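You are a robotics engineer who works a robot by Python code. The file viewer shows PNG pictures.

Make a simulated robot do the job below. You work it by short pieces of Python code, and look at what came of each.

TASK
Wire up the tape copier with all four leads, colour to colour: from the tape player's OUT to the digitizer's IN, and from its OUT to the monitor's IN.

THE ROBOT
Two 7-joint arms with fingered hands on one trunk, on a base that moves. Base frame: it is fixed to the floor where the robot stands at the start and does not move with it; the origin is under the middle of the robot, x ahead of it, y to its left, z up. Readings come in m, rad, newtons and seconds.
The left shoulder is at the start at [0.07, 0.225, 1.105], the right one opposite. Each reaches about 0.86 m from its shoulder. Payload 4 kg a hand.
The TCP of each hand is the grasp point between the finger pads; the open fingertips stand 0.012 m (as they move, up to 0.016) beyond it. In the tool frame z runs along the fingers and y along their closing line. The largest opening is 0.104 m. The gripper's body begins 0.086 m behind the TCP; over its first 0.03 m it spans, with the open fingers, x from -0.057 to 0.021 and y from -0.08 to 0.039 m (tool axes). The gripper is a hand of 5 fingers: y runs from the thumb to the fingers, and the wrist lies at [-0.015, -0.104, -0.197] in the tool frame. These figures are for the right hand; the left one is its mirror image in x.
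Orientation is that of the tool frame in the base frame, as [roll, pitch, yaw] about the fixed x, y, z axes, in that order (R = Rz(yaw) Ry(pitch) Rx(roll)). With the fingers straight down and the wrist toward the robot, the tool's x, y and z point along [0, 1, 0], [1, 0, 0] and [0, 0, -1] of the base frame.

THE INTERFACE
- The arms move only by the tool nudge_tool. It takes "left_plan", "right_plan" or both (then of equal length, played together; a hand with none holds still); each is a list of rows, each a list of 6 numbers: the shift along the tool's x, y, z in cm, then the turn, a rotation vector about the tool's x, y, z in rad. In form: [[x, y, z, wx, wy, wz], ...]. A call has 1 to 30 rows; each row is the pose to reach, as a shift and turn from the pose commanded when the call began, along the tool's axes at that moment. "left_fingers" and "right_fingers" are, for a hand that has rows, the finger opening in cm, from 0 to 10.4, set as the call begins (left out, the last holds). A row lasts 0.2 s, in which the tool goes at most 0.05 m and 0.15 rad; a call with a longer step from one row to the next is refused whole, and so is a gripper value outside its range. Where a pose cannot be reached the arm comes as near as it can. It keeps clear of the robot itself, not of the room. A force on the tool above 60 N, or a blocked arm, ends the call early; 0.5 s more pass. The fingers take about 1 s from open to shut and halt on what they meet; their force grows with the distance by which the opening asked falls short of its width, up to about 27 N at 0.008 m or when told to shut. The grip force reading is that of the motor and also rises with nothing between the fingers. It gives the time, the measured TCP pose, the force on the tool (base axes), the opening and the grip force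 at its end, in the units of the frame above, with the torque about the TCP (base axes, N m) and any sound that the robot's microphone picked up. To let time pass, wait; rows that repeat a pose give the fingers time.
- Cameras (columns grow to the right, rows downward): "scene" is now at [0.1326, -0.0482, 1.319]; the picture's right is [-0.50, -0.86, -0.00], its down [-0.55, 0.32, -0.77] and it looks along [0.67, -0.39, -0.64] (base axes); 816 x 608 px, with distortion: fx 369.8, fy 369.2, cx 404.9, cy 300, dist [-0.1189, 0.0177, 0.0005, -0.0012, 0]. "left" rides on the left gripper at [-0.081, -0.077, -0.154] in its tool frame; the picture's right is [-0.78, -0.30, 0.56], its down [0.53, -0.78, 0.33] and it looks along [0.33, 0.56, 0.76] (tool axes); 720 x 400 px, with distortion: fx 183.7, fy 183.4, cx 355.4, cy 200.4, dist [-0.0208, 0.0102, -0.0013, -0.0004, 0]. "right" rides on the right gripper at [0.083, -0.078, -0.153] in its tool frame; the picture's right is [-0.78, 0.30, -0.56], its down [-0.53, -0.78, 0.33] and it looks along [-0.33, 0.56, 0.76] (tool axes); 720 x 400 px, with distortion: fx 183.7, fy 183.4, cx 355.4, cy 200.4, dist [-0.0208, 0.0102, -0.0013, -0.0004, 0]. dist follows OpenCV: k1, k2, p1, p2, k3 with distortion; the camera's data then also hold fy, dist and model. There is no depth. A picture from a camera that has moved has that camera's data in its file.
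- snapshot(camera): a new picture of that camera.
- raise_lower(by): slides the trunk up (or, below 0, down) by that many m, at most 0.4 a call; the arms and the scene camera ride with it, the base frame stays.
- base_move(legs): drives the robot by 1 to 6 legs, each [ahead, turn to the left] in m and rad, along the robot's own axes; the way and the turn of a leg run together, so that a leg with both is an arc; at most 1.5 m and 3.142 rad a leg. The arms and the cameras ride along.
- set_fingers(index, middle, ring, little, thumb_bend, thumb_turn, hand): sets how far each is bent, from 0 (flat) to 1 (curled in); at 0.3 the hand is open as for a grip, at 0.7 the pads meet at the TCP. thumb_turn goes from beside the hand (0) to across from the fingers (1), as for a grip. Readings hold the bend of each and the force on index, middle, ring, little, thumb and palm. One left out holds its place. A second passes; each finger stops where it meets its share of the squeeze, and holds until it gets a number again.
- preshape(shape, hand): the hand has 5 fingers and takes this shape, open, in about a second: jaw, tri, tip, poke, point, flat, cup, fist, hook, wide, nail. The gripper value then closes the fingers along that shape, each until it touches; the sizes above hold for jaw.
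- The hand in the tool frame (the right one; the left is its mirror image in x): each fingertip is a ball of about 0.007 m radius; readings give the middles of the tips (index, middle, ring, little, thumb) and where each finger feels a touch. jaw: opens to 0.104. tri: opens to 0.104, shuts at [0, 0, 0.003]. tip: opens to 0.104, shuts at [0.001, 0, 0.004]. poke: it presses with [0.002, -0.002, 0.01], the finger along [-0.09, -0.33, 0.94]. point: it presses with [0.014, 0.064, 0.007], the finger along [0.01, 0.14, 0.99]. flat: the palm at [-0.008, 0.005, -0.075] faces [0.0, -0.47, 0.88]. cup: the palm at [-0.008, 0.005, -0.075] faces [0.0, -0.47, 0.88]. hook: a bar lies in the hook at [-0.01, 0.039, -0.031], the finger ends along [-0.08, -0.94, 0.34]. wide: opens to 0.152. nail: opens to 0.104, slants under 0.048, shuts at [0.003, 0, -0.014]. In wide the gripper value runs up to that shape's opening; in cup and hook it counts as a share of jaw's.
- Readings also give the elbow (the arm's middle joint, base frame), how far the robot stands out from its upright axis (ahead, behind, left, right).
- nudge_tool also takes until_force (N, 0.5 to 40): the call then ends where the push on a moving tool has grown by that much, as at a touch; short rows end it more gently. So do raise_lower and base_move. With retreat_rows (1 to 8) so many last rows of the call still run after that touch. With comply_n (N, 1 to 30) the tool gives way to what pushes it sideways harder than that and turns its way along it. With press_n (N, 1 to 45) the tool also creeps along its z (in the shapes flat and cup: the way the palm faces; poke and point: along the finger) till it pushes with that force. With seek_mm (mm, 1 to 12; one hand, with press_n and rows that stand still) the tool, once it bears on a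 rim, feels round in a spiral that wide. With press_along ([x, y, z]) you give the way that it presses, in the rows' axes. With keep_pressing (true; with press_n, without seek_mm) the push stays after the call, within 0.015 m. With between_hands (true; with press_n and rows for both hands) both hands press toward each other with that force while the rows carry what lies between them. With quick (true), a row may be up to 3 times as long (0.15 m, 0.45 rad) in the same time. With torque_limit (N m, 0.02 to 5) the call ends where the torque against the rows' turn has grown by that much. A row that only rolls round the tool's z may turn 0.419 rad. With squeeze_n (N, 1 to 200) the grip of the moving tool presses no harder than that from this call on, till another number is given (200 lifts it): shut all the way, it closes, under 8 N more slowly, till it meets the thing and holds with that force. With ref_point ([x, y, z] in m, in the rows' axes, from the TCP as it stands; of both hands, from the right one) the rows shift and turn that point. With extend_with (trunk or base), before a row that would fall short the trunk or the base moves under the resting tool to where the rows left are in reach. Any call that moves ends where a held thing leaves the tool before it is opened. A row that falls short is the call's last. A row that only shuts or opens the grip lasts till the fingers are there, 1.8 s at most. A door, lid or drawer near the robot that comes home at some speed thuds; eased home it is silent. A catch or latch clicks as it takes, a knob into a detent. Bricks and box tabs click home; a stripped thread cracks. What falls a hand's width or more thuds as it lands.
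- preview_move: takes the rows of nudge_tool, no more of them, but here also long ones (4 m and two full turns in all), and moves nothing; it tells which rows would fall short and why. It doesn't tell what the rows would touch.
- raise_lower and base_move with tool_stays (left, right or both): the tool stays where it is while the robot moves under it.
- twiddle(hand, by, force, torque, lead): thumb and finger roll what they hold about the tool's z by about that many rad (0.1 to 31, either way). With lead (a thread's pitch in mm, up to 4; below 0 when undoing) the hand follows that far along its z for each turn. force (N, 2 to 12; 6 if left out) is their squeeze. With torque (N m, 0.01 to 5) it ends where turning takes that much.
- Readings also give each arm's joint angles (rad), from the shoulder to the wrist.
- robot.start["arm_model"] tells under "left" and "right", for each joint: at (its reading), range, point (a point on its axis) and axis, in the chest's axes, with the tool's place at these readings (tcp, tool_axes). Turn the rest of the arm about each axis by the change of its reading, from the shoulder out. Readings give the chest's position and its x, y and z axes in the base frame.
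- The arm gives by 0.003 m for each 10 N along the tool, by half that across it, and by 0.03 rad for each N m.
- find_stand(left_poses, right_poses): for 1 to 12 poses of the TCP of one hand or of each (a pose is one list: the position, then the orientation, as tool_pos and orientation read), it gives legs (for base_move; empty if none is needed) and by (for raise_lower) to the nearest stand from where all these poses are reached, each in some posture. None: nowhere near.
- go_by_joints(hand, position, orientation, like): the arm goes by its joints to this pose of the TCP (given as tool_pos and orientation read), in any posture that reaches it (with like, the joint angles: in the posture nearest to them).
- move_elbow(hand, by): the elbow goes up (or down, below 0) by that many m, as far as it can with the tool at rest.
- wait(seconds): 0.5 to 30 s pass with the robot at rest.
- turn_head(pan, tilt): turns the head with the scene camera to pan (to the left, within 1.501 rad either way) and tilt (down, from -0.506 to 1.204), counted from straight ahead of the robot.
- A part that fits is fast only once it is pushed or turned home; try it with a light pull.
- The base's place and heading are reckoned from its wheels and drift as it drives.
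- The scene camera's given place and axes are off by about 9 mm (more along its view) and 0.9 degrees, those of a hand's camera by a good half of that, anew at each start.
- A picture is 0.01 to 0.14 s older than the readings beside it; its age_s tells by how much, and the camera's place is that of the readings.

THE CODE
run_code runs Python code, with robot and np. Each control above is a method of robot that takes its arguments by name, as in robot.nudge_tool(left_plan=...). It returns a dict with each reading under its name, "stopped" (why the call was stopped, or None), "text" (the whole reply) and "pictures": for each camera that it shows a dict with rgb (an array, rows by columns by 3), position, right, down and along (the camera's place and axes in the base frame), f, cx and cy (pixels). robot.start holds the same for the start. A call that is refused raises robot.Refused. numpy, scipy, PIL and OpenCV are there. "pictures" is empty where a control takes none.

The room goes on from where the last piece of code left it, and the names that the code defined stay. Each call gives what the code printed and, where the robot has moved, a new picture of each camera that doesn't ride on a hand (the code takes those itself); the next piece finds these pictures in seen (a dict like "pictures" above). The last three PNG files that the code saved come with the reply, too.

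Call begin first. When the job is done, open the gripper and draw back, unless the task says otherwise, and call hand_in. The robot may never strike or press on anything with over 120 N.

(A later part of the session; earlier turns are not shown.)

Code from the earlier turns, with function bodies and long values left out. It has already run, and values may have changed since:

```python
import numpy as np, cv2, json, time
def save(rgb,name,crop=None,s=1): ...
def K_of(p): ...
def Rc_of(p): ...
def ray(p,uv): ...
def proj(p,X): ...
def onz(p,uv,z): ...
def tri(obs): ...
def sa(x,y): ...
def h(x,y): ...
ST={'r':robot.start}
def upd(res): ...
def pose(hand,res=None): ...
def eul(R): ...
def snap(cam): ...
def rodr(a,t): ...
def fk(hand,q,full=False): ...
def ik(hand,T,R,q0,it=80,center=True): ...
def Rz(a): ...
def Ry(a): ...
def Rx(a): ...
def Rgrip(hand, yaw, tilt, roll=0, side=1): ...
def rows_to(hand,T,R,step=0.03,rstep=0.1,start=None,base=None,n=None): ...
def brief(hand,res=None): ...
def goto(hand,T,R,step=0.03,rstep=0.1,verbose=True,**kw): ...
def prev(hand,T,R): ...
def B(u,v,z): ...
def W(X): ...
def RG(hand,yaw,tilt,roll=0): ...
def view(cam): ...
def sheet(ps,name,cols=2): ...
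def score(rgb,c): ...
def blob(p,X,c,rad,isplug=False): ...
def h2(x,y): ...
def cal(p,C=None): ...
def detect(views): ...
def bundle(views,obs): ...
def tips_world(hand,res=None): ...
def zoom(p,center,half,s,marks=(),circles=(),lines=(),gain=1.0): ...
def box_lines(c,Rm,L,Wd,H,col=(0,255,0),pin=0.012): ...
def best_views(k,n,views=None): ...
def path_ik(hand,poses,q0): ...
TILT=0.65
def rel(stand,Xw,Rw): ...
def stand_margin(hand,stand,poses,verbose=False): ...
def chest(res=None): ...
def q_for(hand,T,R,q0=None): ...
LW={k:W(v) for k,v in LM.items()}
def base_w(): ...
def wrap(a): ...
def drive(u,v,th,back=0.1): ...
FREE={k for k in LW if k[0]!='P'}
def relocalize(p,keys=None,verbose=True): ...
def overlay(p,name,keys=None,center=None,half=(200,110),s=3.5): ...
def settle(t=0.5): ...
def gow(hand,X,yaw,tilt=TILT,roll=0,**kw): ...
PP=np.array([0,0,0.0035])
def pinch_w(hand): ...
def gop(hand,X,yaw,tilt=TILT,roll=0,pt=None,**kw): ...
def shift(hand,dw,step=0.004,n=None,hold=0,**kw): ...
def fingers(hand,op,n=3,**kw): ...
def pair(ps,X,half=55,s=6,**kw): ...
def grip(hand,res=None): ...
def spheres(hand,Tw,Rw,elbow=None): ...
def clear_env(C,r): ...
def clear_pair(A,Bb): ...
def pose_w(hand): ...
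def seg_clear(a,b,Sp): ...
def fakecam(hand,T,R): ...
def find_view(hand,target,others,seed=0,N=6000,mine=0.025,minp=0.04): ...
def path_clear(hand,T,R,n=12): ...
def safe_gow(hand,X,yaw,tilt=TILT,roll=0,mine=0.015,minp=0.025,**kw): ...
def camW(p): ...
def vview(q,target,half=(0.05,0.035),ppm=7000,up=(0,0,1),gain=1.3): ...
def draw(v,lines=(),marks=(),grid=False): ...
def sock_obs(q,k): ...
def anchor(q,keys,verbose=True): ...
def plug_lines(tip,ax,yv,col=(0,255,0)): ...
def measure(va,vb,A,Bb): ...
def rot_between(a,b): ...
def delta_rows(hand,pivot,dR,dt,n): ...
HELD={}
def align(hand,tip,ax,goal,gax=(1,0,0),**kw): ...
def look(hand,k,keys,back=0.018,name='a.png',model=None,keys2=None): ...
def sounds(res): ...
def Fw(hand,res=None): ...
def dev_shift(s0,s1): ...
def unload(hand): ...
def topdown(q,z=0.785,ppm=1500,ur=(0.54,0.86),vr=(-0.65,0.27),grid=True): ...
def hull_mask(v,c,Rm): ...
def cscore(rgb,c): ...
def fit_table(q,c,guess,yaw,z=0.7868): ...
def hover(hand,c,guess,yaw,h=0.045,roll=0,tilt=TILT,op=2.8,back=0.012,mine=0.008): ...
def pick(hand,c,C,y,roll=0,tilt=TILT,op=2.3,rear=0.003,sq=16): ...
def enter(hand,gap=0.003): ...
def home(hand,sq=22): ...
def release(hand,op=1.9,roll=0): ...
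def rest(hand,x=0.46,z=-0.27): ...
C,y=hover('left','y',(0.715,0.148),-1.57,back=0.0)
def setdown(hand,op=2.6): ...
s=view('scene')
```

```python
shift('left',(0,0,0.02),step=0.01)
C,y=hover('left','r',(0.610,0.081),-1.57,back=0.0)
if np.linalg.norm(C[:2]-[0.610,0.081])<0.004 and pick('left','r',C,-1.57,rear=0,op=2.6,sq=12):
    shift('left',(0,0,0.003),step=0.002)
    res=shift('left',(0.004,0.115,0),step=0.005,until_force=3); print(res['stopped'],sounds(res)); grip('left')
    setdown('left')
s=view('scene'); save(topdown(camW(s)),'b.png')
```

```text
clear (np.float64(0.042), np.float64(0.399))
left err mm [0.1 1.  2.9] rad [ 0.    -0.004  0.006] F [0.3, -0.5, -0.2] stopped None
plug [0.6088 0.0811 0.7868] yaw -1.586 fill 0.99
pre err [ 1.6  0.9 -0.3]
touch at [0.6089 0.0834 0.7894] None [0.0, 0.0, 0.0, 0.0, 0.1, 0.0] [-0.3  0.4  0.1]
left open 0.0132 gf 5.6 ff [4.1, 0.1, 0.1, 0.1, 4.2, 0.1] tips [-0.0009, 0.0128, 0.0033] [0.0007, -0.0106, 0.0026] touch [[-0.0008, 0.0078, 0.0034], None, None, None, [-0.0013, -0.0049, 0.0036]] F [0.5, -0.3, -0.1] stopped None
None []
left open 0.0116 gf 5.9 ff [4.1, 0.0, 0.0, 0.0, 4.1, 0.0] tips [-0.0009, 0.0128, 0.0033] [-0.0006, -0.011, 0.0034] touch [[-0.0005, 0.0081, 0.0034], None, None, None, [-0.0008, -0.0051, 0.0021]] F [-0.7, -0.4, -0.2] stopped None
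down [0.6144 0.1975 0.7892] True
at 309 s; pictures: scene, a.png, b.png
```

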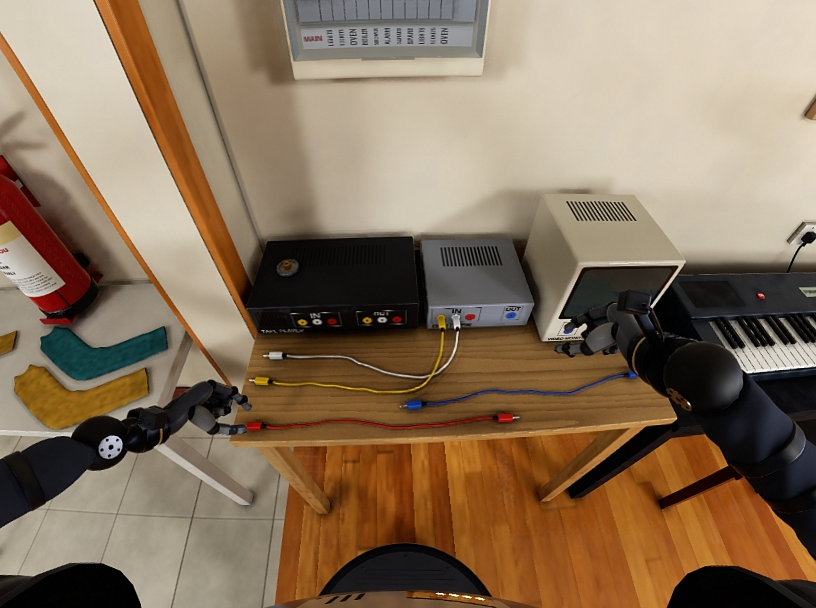

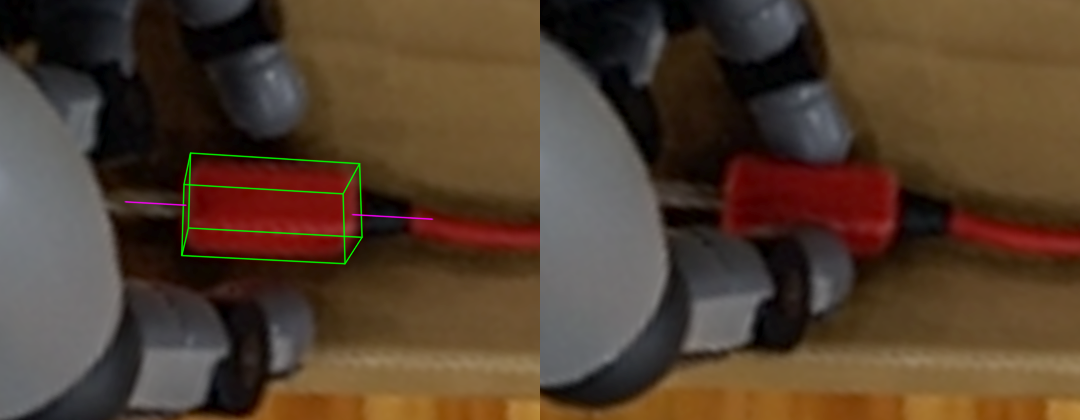

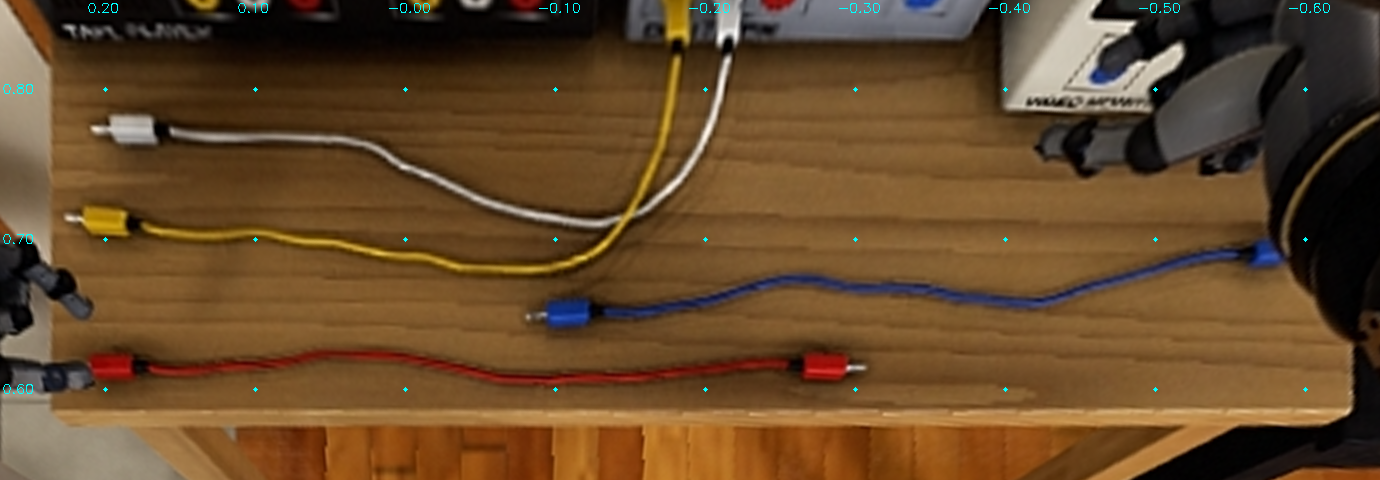

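```python
safe_gow('left',(0.62,0.2,0.95),-1.2,step=0.02)
safe_gow('right',(0.64,-0.15,0.90),1.6,step=0.025)
C,y=hover('right','b',(0.650,-0.108),1.62); brief('right')
```

```text
clear (np.float64(0.039), np.float64(0.449))
left err mm [-2.8 -0.4  0.9] rad [-0.001 -0.003 -0.003] F [-1.0, 0.5, 0.6] stopped None
clear (np.float64(0.091), np.float64(0.315))
right err mm [-1.1 -2.8 -1.6] rad [-0.001 -0.002 -0.005] F [-0.4, -0.4, -0.1] stopped None
clear (np.float64(0.041), np.float64(0.311))
right err mm [1.8 2.1 1.9] rad [ 0.007  0.001 -0.002] F [0.0, -0.7, 0.1] stopped None
plug [ 0.6498 -0.1097  0.7868] yaw 1.641 fill 0.84
right pos [0.6038, -0.2963, 0.8332] F [-0.1, -0.7, 0.1] open 0.0307 ff [0.0, 0.0, 0.0, 0.1, 0.0, 0.0] q [0.105, 0.625, -0.738, 1.995, 0.45, -0.738, 0.991] elb [0.2007, -0.551, 0.9807] stopped None
at 315 s; pictures: scene, a.png
```

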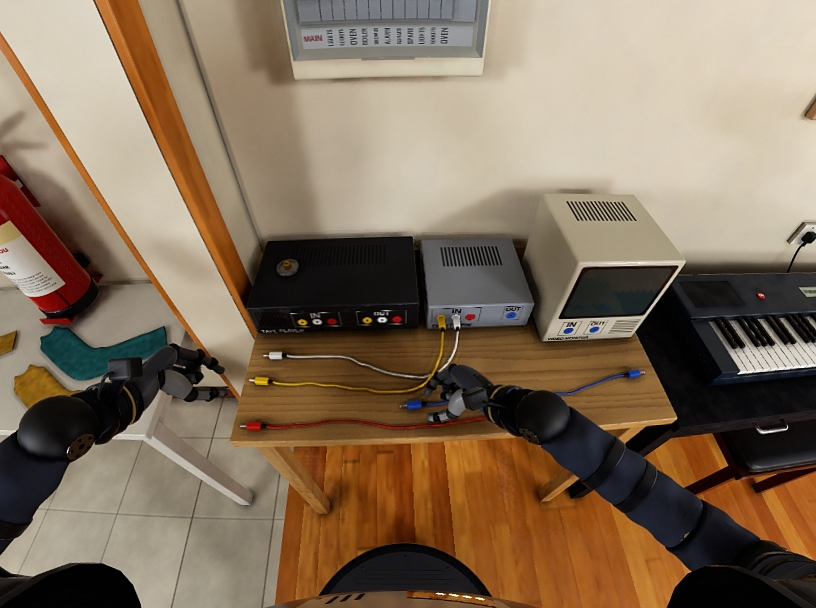

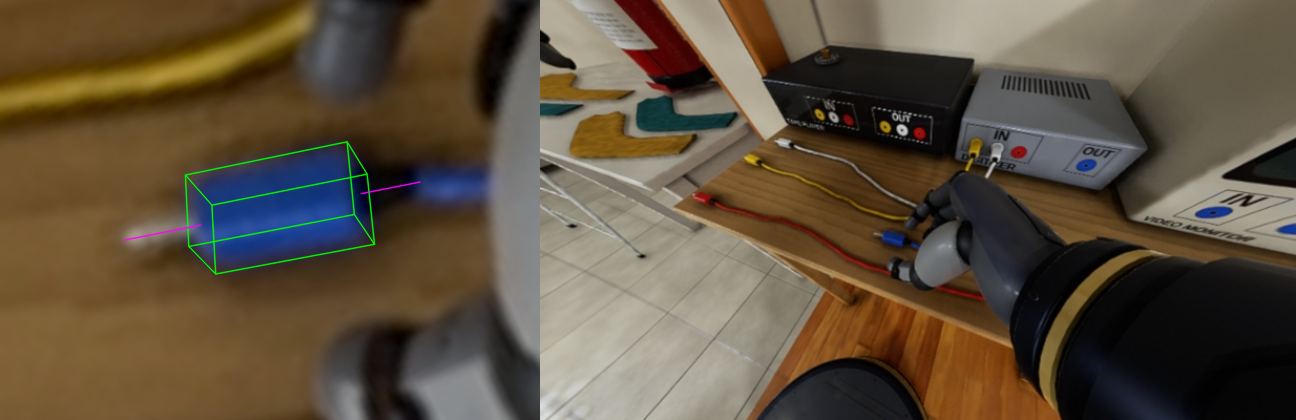

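```python
pick('right','b',C,1.63,op=2.4,sq=14)
```

```text
pre err [ 1.4 -1.1  0.9]
touch at [ 0.6514 -0.1143  0.7893] [None, None, None, None, [-0.0055, -0.0222, 0.0102]] [0.0, 0.0, 0.1, 0.1, 0.6, 0.0] [-0.3 -0.1  0.2]
right open 0.0099 gf 6.2 ff [5.3, 0.1, 0.0, 0.0, 5.6, 0.0] tips [0.0006, 0.0121, 0.004] [0.001, -0.0114, 0.0027] touch [[0.0009, 0.0066, 0.0041], None, None, None, [-0.0003, -0.0059, 0.0034]] F [0.0, -0.1, 0.1] stopped None
at 326 s; pictures: scene, a.png
```

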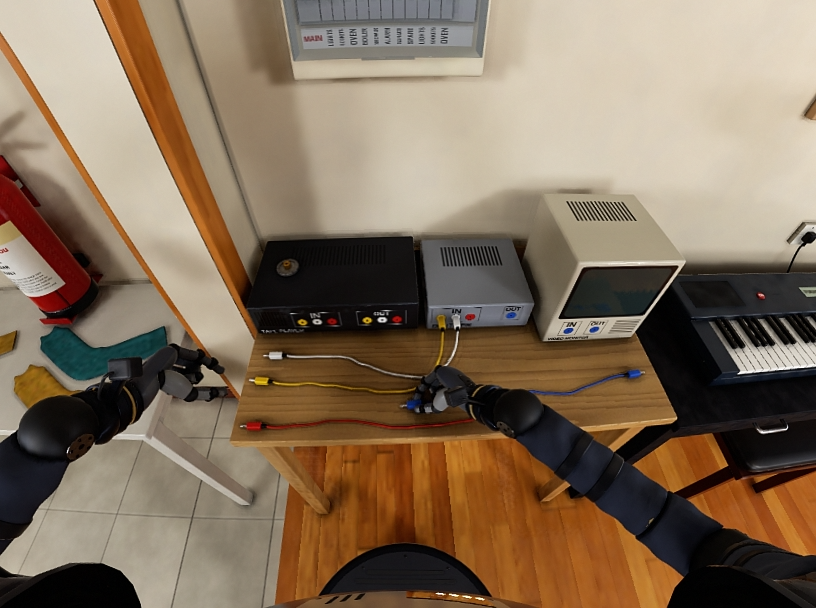

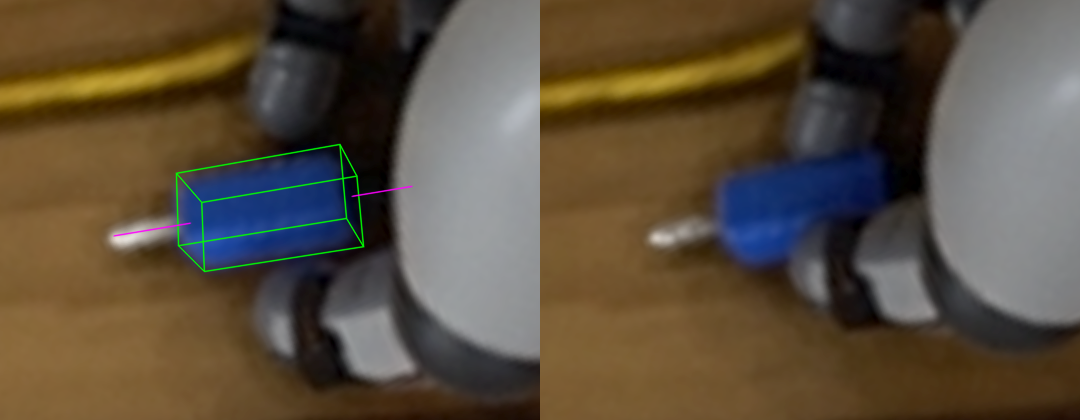

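```python
def regrip(hand,dz=0.001,op=2.3,sq=14,da=0):
    fingers(hand,op,n=4)
    a=pose_w(hand)[1]@HELD[hand][1]
    shift(hand,(a[0]*da,a[1]*da,dz),hold=1); settle(); print(pinch_w(hand),ST['r'].get(hand+'_touch'))
    fingers(hand,0,n=6,squeeze_n=sq); settle(); grip(hand)
    p=view(hand); v=vview(camW(p),pinch_w(hand),half=(0.045,0.035),ppm=6000,up=(1,0,0)); save(draw(v),'a.png')
regrip('right',da=0.001)
```

```text
[ 0.6508 -0.1135  0.7906] None
right open 0.0083 gf 13.9 ff [12.2, 0.0, 0.0, 0.1, 12.3, 0.0] tips [0.0083, 0.0082, 0.004] [-0.0015, -0.0121, 0.0018] touch [[0.0067, 0.0044, 0.0034], None, None, None, [0.0017, -0.007, 0.0038]] F [-0.2, 0.3, -0.6] stopped None
at 332 s; pictures: scene, a.png
```

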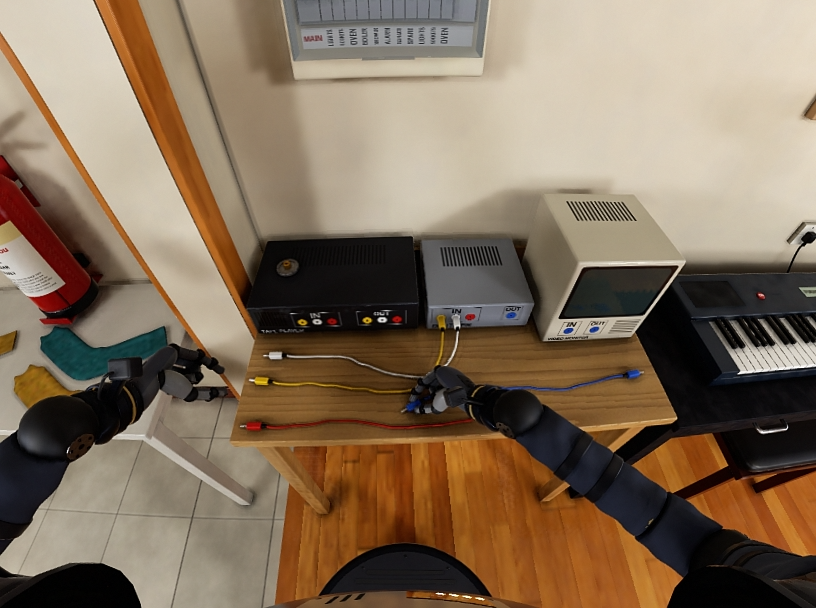

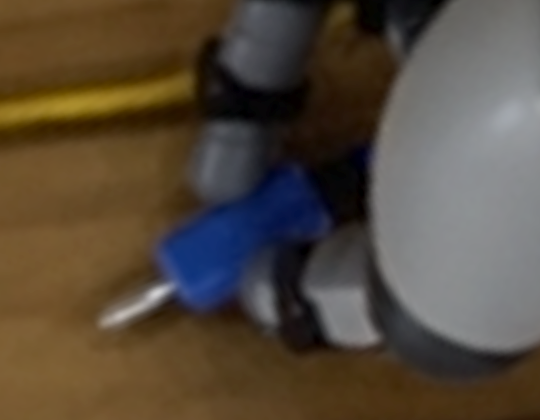

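```python
fingers('right',3.0,n=5); grip('right'); shift('right',(0,0,0.02),step=0.005)
C,y=hover('right','b',(0.650,-0.110),1.7,op=3.0)
```

```text
right open 0.032 gf 0.1 ff [0.1, 0.0, 0.1, 0.0, 0.1, 0.0] tips [-0.0002, 0.0219, 0.0043] [-0.0001, -0.023, 0.003] touch None F [0.3, 0.1, -0.7] stopped None
clear (np.float64(0.02), np.float64(0.302))
right err mm [ 0.3  1.2 -1.4] rad [ 0.004 -0.004 -0.003] F [0.7, 0.1, -1.2] stopped None
plug [ 0.6485 -0.1031  0.7868] yaw 1.540 fill 0.85
at 337 s; pictures: scene, a.png
```

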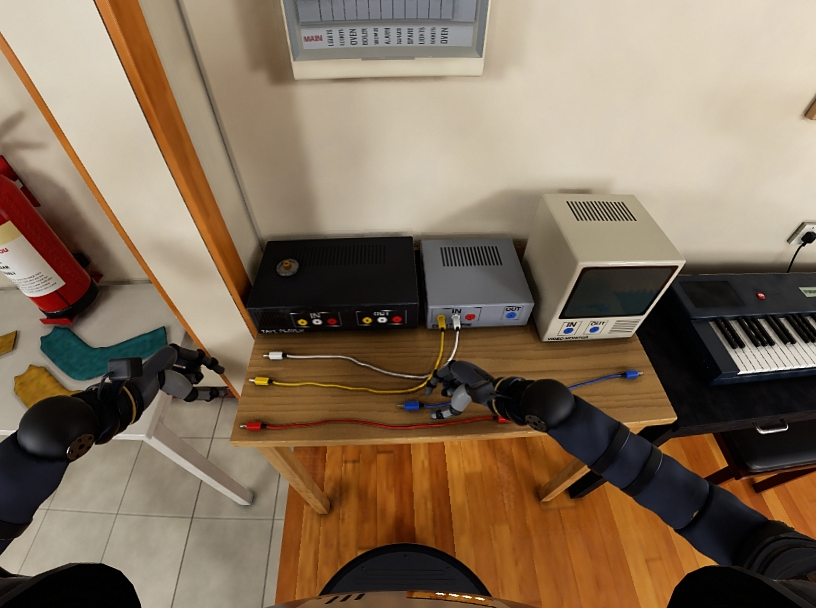

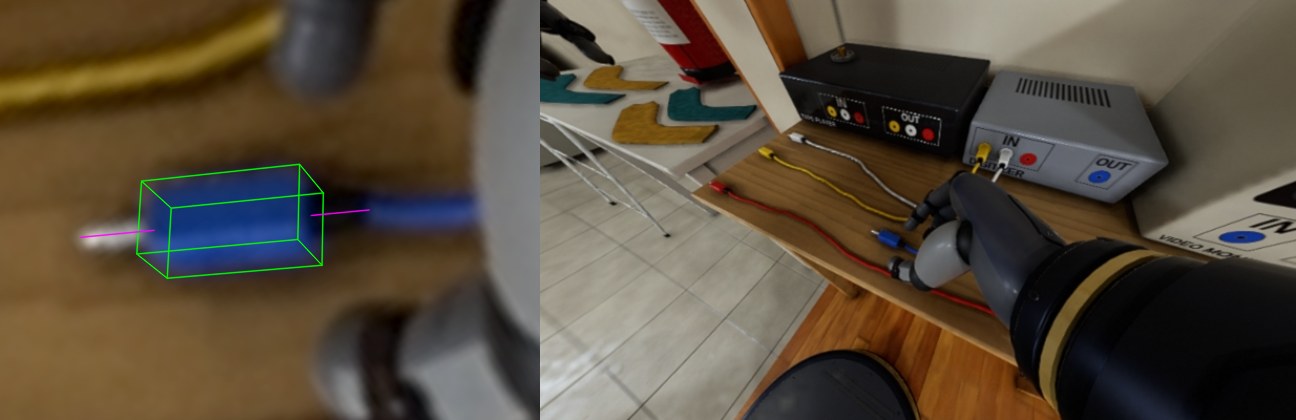

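```python
pick('right','b',C,1.55,op=2.4,sq=7,rear=0.002)
for sq in(10,14):
    fingers('right',0,n=3,squeeze_n=sq); grip('right')
    if abs(ST['r']['right_fingertips'][0][0])>0.003: break
p=view('right'); v=vview(camW(p),pinch_w('right'),half=(0.045,0.035),ppm=6000,up=(1,0,0)); save(draw(v),'b.png')
```

```text
pre err [ 0.9 -1.  -0.7]
touch at [ 0.6501 -0.1075  0.7904] [None, None, None, None, [-0.0048, -0.0221, 0.0108]] [0.0, 0.0, 0.0, 0.0, 1.0, 0.0] [-0.2  0.   0.8]
right open 0.0091 gf 3.2 ff [2.8, 0.1, 0.0, 0.0, 3.8, 0.0] tips [0.0011, 0.0109, 0.0038] [0.0011, -0.0138, 0.0024] touch [[0.0013, 0.005, 0.0038], None, None, None, [0.0004, -0.0099, 0.0058]] F [-0.8, -0.2, 0.9] stopped None
right open 0.0101 gf 3.9 ff [3.9, 0.0, 0.1, 0.0, 4.5, 0.0] tips [0.0012, 0.0096, 0.0038] [0.0014, -0.0141, 0.0032] touch [[0.0006, 0.004, 0.004], None, None, None, [0.0006, -0.0077, 0.0039]] F [-0.5, 0.2, -0.5] stopped None
right open 0.0096 gf 6.4 ff [5.7, 0.0, 0.1, 0.0, 6.3, 0.1] tips [0.0029, 0.0104, 0.0038] [0.0014, -0.0141, 0.0032] touch [[0.0003, 0.0057, 0.0039], None, None, None, [0.0013, -0.0079, 0.0033]] F [-0.1, -0.4, 0.1] stopped None
at 350 s; pictures: scene, a.png, b.png
```

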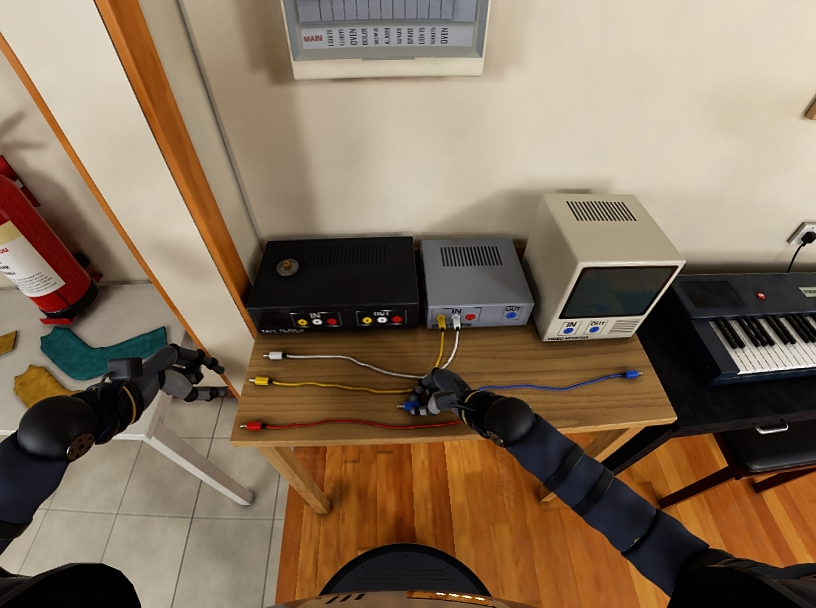

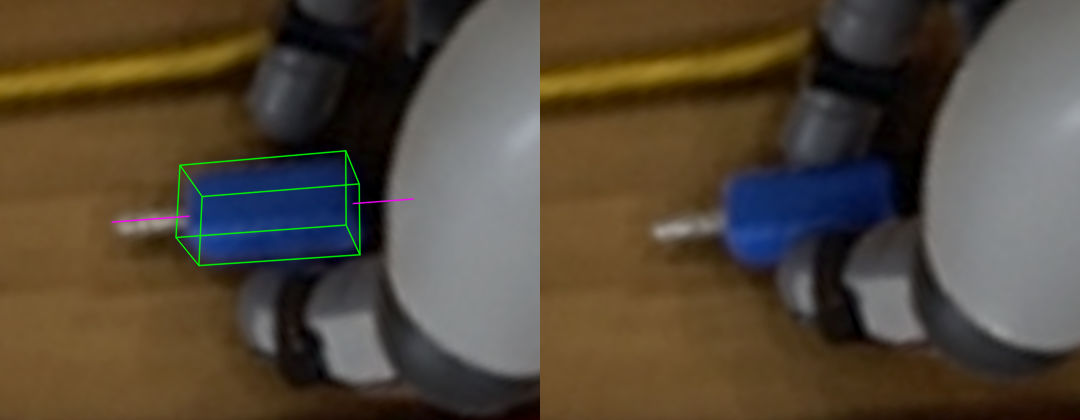

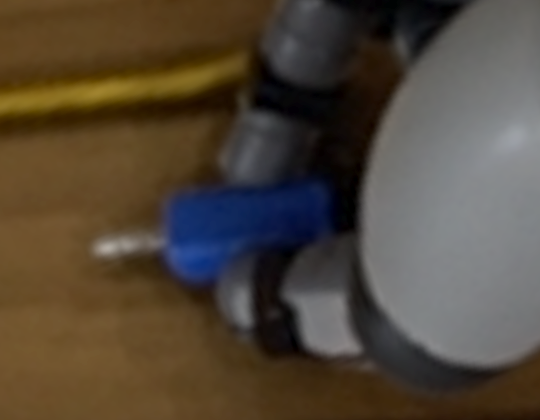

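```python
def carry(hand,wps,tilt=TILT):
    for X,yaw,roll in wps:
        R=Rgrip(hand,yaw,tilt,roll); c=path_clear(hand,np.array(X)-R@PP,R); print('clear',c,end=' '); assert c[0]>0.002 and c[1]>0.02
        res=gop(hand,X,yaw,tilt,roll,step=0.01,rstep=0.08)
        if res['stopped'] or min(res[hand+'_finger forces'][0],res[hand+'_finger forces'][4])<1.5: grip(hand); return False
    settle(); grip(hand); return True
shift('right',(0.003,-0.005,0.05),step=0.008); grip('right')
carry('right',[((0.71,-0.20,0.86),1.0,0),((0.755,-0.29,0.85),0.3,0),((0.782,-0.33,0.827),0,0)]); brief('right')
s=view('scene'); save(topdown(camW(s)),'b.png')
Rn=spheres('right',*pose_w('right'),W(ST['r']['right_elbow'])); Tl,Rl=pose_w('right'); Rin=spheres('right',Tl+[0.035,0,0],Rl,W(ST['r']['right_elbow']))
g=find_view('left',np.array([0.815,-0.33,0.8235]),[Rn,Rin],N=20000)
```

```text
right open 0.0095 gf 7.1 ff [5.7, 0.1, 0.0, 0.0, 5.7, 0.1] tips [0.0029, 0.0104, 0.0038] [0.0014, -0.0141, 0.0032] touch [[0.0008, 0.0052, 0.0035], None, None, None, [0.0002, -0.0075, 0.0036]] F [0.6, 0.1, 0.0] stopped None
clear (np.float64(0.051), np.float64(0.286)) right err mm [0.8 0.9 2. ] rad [-0.006  0.004  0.004] F [-0.6, 0.4, 0.0] stopped None
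clear (np.float64(0.056), np.float64(0.332)) right err mm [-1.3  0.9  0.4] rad [ 0.005  0.003 -0.003] F [0.5, 0.2, 0.3] stopped None
clear (np.float64(0.017), np.float64(0.355)) right err mm [ 1.3 -1.8 -1.3] rad [-0.001 -0.003  0.001] F [-0.5, 0.1, 0.8] stopped None
right open 0.0074 gf 6.2 ff [5.3, 0.0, 0.0, 0.0, 5.3, 0.1] tips [0.0011, 0.0114, 0.0039] [0.0017, -0.0132, 0.0031] touch [[0.0008, 0.0067, 0.0041], None, None, None, [0.0011, -0.0068, 0.0034]] F [0.2, -0.2, 0.5] stopped None
right pos [0.6999, -0.5199, 0.8314] F [0.2, -0.2, 0.5] open 0.0074 ff [5.3, 0.0, 0.0, 0.0, 5.3, 0.1] q [0.276, 0.202, -0.525, 1.592, -0.545, -1.527, 2.222] elb [0.2964, -0.4505, 0.9493] stopped None
px/mm 2.29 T [ 0.629 -0.108  0.854] ytr [-0.86  0.17 -1.13] cam [ 0.754 -0.079  0.986] uv [662.  60.] mg 0.75 [ 0.89  0.48 -1.32  1.56  1.42 -1.25  1.83]
px/mm 1.94 T [ 0.659 -0.051  0.835] ytr [-0.92  0.33 -0.93] cam [ 0.752 -0.021  0.991] uv [661. 147.] mg 0.77 [ 0.75  0.6  -1.17  1.67  1.16 -1.24  1.84]
px/mm 1.81 T [ 0.596 -0.055  0.857] ytr [-0.8   0.31 -1.12] cam [0.707 0.001 0.992] uv [665. 109.] mg 0.65 [ 0.62  0.7  -1.09  1.86  1.24 -1.22  1.98]
px/mm 1.80 T [ 0.633 -0.046  0.845] ytr [-0.34  0.11 -0.94] cam [0.726 0.011 0.993] uv [663. 255.] mg 0.53 [ 0.5   0.56 -0.91  1.87  0.92 -1.47  2.3 ]
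px/mm 1.77 T [ 0.662 -0.138  0.865] ytr [-0.85  0.01 -1.22] cam [ 0.804 -0.126  0.981] uv [611.  50.] mg 0.63 [ 1.01  0.27 -1.36  1.18  1.65 -1.38  1.56]
px/mm 1.74 T [ 0.605 -0.122  0.867] ytr [-1.05  0.48 -1.61] cam [ 0.758 -0.044  0.93 ] uv [661.  37.] mg 0.72 [ 0.65  0.45 -1.07  1.4   1.75 -1.29  1.63]
at 359 s; pictures: scene, b.png
```

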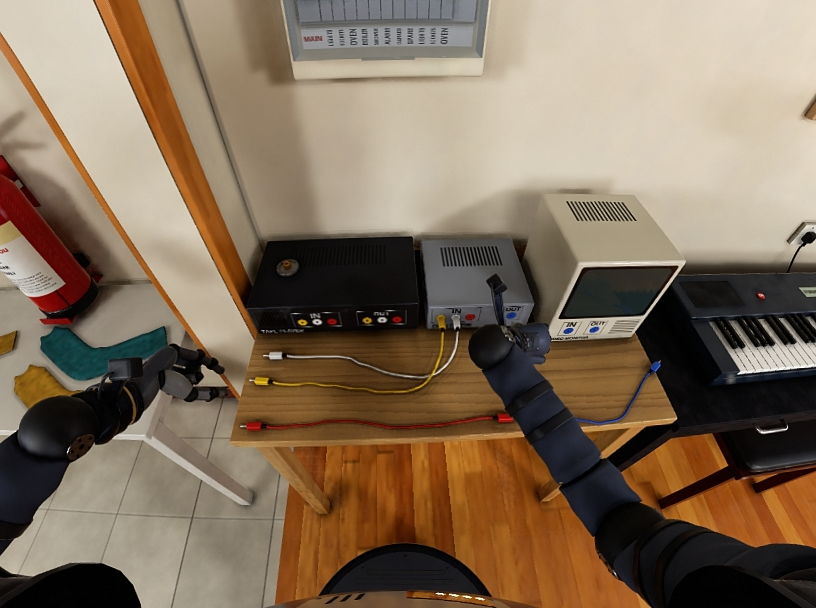

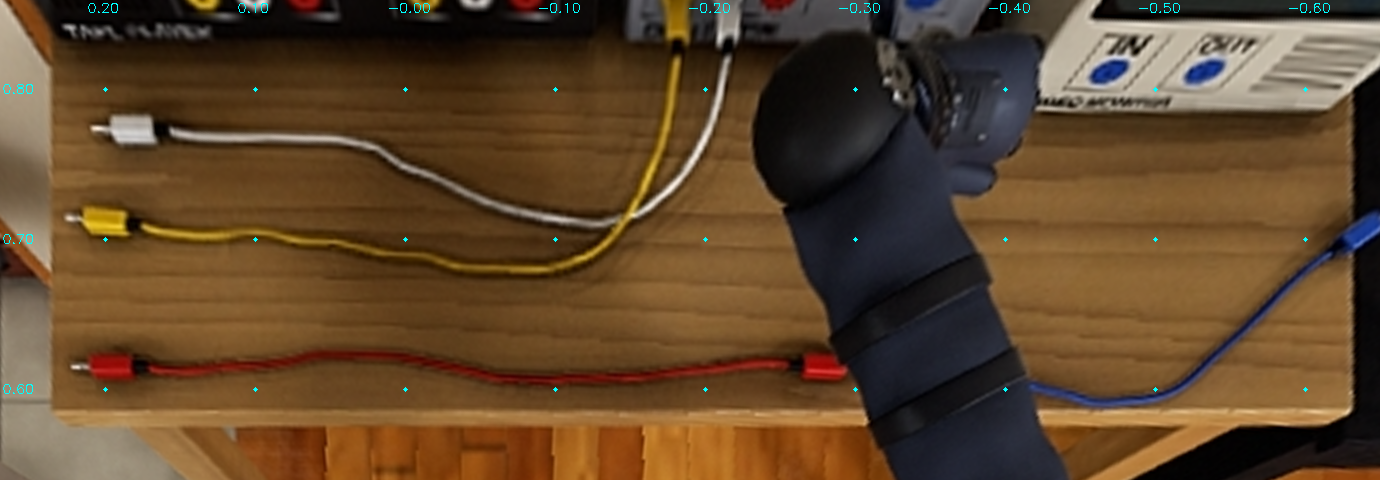

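```python
upd(robot.turn_head(pan=-0.6,tilt=0.85)); settle()
s=view('scene'); p=view('right')
X=np.array([0.68,-0.60,0.785])
save(np.vstack([draw(vview(camW(s),X,half=(0.2,0.1),ppm=3300)),draw(vview(camW(p),X,half=(0.2,0.1),ppm=3300))]),'a.png')
```

```text
at 361 s; pictures: scene, a.png
```

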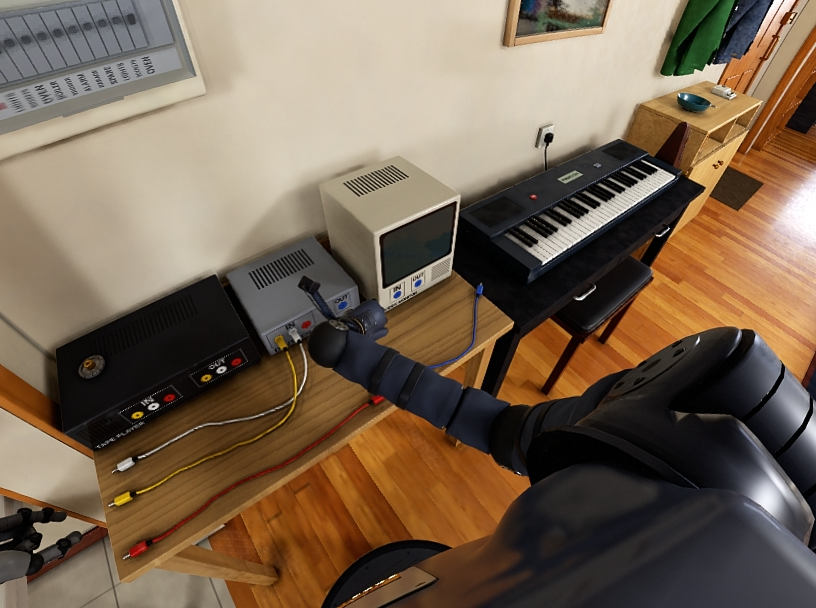

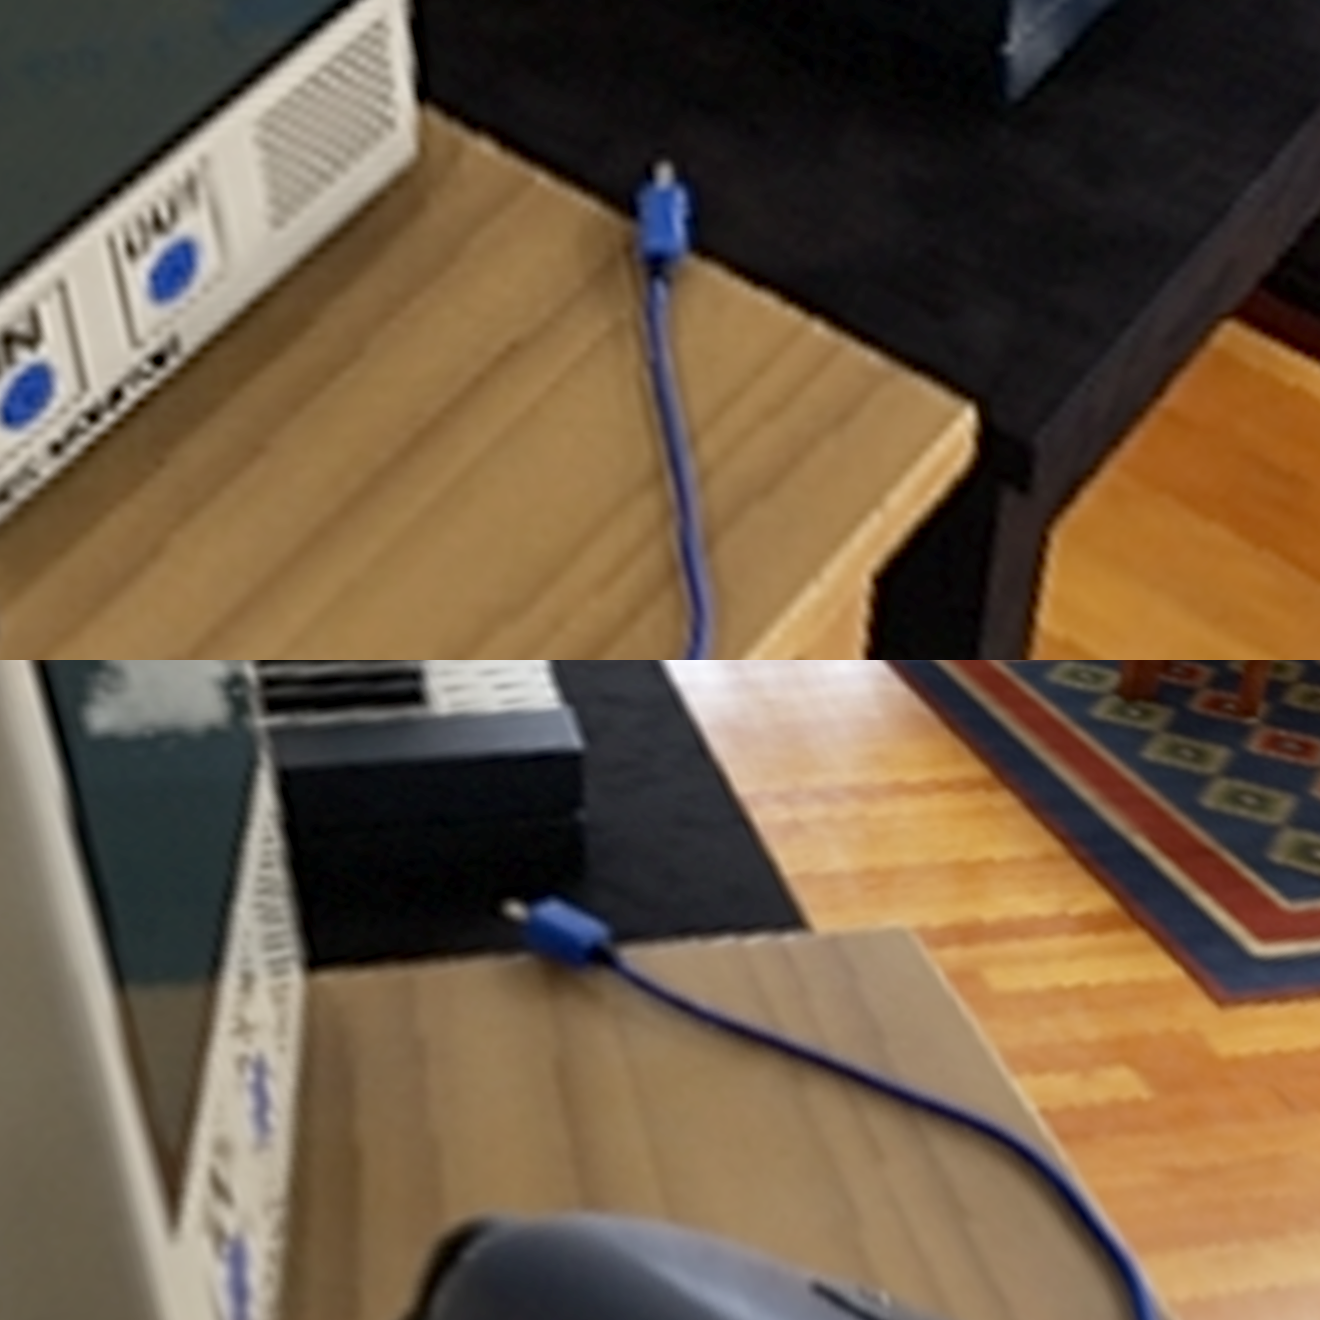

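```python
T=np.array([0.61,-0.085,0.875]); ytr=(-0.9,0.3,-1.5)
qf=fakecam('left',T,Rgrip('left',*ytr)); print(qf['position'],proj(qf,[LW['dOb'],LW['dIr'],LW['dOb']-[0.07,0,0]]))
safe_gow('left',T,*ytr,step=0.02,rstep=0.08); settle(); brief('left')
va,vb=look('right','dOb',['dOb','dIr'],back=0.033,keys2=['dOb'])
```

```text
[ 0.7594 -0.0156  0.957 ] [[680.2913  23.42  ]
 [650.9075 -30.7657]
 [572.7004 112.5426]]
clear (np.float64(0.043), np.float64(0.1))
left err mm [ 2.1  0.7 -1.4] rad [-0.001 -0.     0.002] F [-0.3, -0.6, 0.3] stopped None
left pos [0.5964, -0.2425, 0.8762] F [-0.5, 0.4, 0.3] open 0.0275 ff [0.1, 0.0, 0.1, 0.0, 0.1, 0.1] q [0.393, 0.304, -0.538, 1.511, 1.316, -1.689, 1.62] elb [0.5052, 0.1108, 0.9666] stopped None
[('dOb', [0.0, 0.1], 0.98), ('dIr', [0.7, 0.1], 0.99)]
 rot [-0.0014  0.0003 -0.0007]
[('dOb', [2.0, 3.8], 0.95)]
 rot [ 0.0074  0.0022 -0.0012]
at 365 s; pictures: scene, a.png
```

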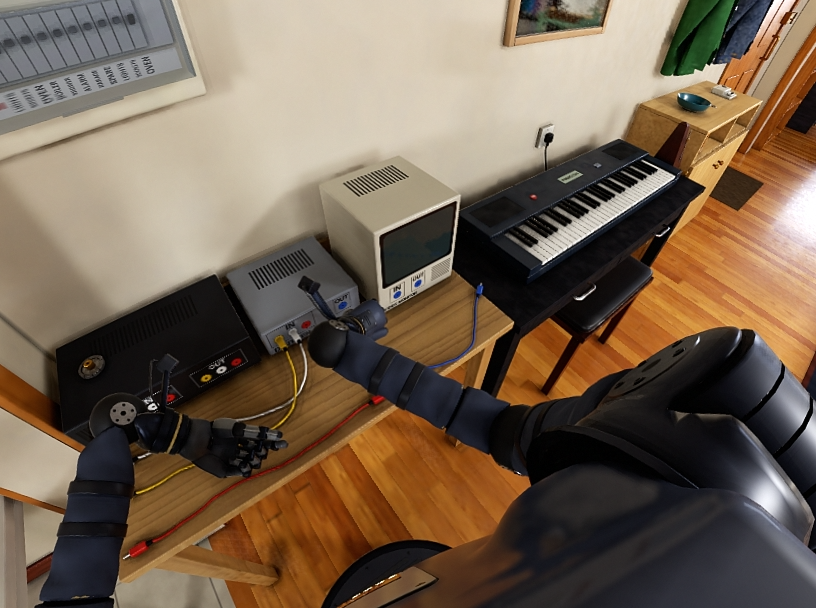

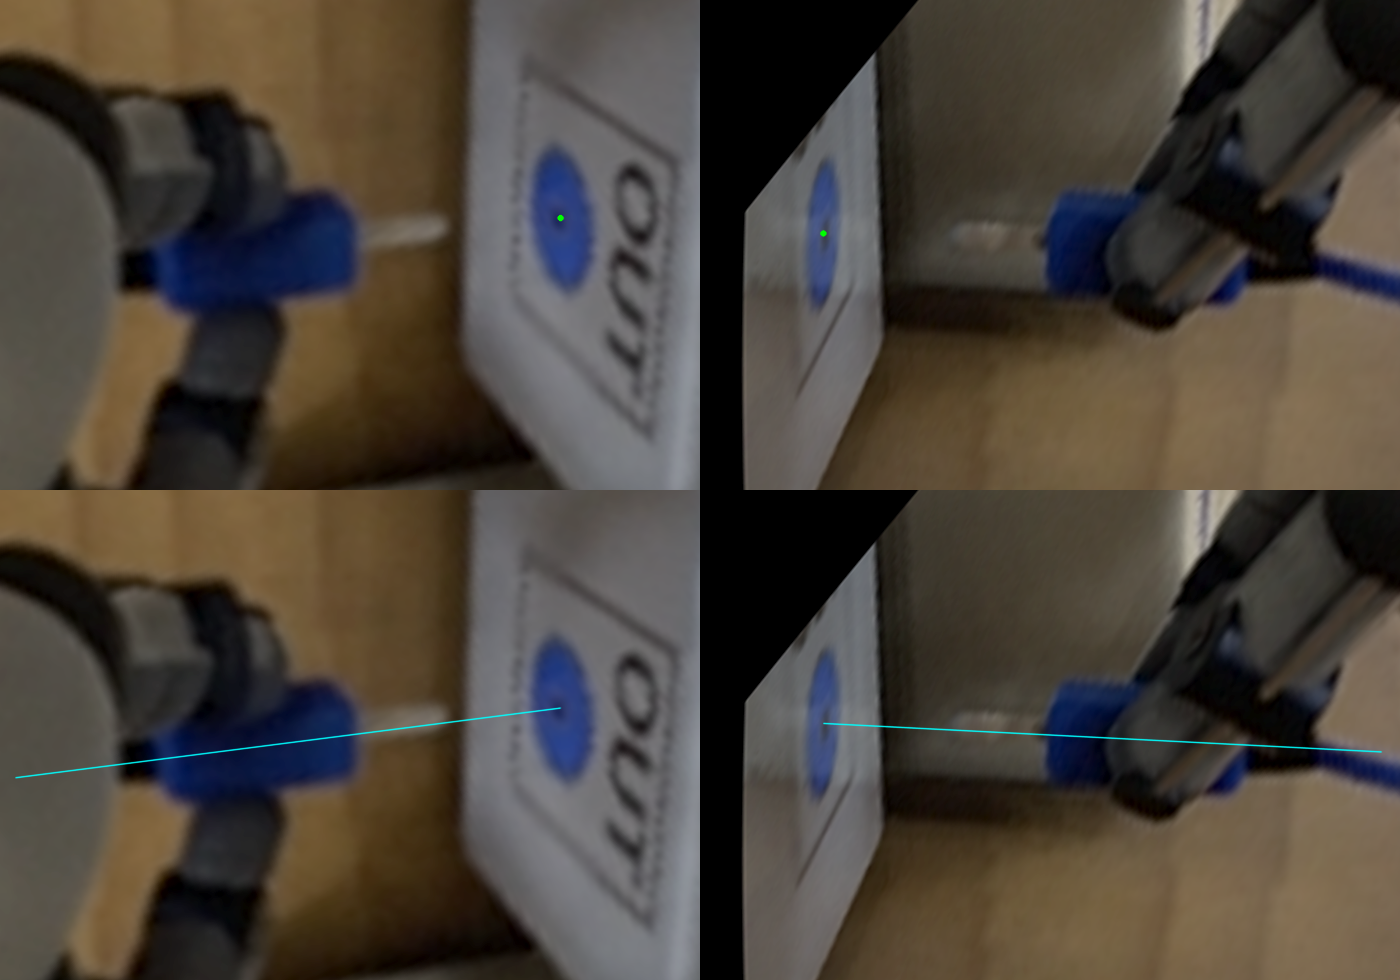

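```python
tip,ax=measure(va,vb,[(448,226),(358,238),(88,276)],[(252,235),(345,241),(617,264)])
print(tip-LW['dOb'])
align('right',tip,ax,LW['dOb']-[0.004,0,0],until_force=4)
va,vb=look('right','dOb',['dOb','dIr'],back=0.025,keys2=['dOb'])
```

```text
[ 0.8135 -0.3287  0.825 ] [array([-2.1, -0.1]), array([-2. , -0.8])]
[ 0.8001 -0.329   0.8247] [array([-1.5, -0. ]), array([-1.4, -0.5])]
[ 0.7618 -0.3304  0.8227] [array([-3.5,  0.1]), array([-3.2, -0.7])]
len 0.0517908394744953
yaw 0.034 pitch 0.046
[-0.0189  0.0017  0.0015]
[('dOb', [0.3, -2.8], 0.91), ('dIr', [2.0, -2.6], 0.98)]
 rot [-0.0077 -0.0045 -0.0019]
[('dOb', [1.5, 3.7], 0.97)]
 rot [ 0.0078  0.0022 -0.0009]
at 367 s; pictures: scene, a.png
```

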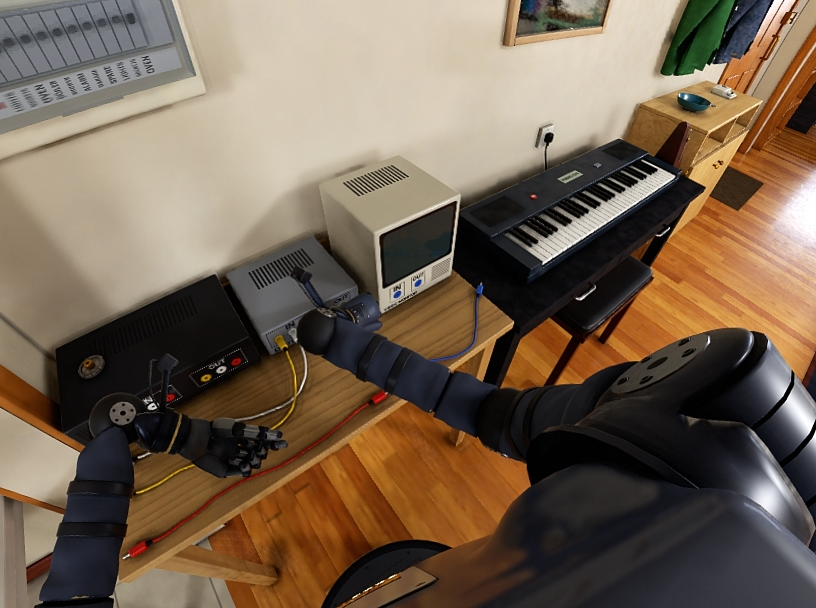

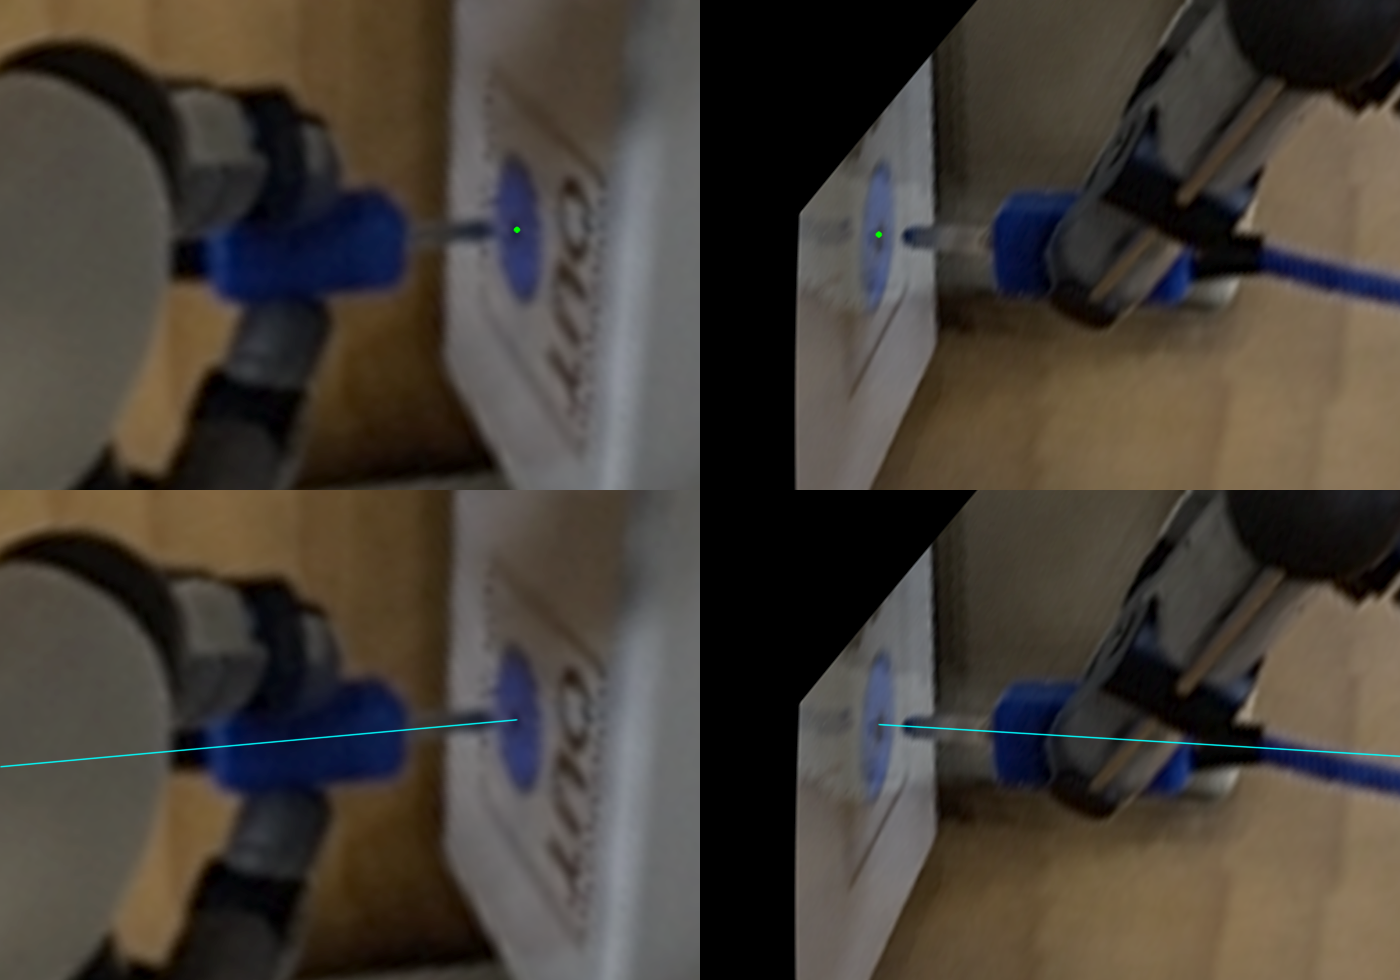

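```python
d=enter('right',gap=0.0037); grip('right')
va,vb=look('right','dOb',['dIr'],back=0.025,keys2=['dOb'])
```

```text
entered mm 5.0 [ 8.7 -2.9 -1.2] [-2.3 -2.4 -0.4] True []
right open 0.0083 gf 13.9 ff [14.4, 0.0, 0.0, 0.0, 12.5, 0.0] tips [0.0058, 0.0104, 0.0035] [0.0022, -0.0113, 0.0017] touch [[0.0063, 0.0056, 0.0043], None, None, None, [0.0024, -0.0069, 0.0026]] F [-2.9, -1.1, -0.1] stopped None
[('dIr', [2.0, -4.4], 0.97)]
 rot [-0.0091 -0.0066 -0.003 ]
[('dOb', [1.2, 2.7], 0.92)]
 rot [ 0.0057  0.0016 -0.0007]
at 371 s; pictures: scene, a.png
```

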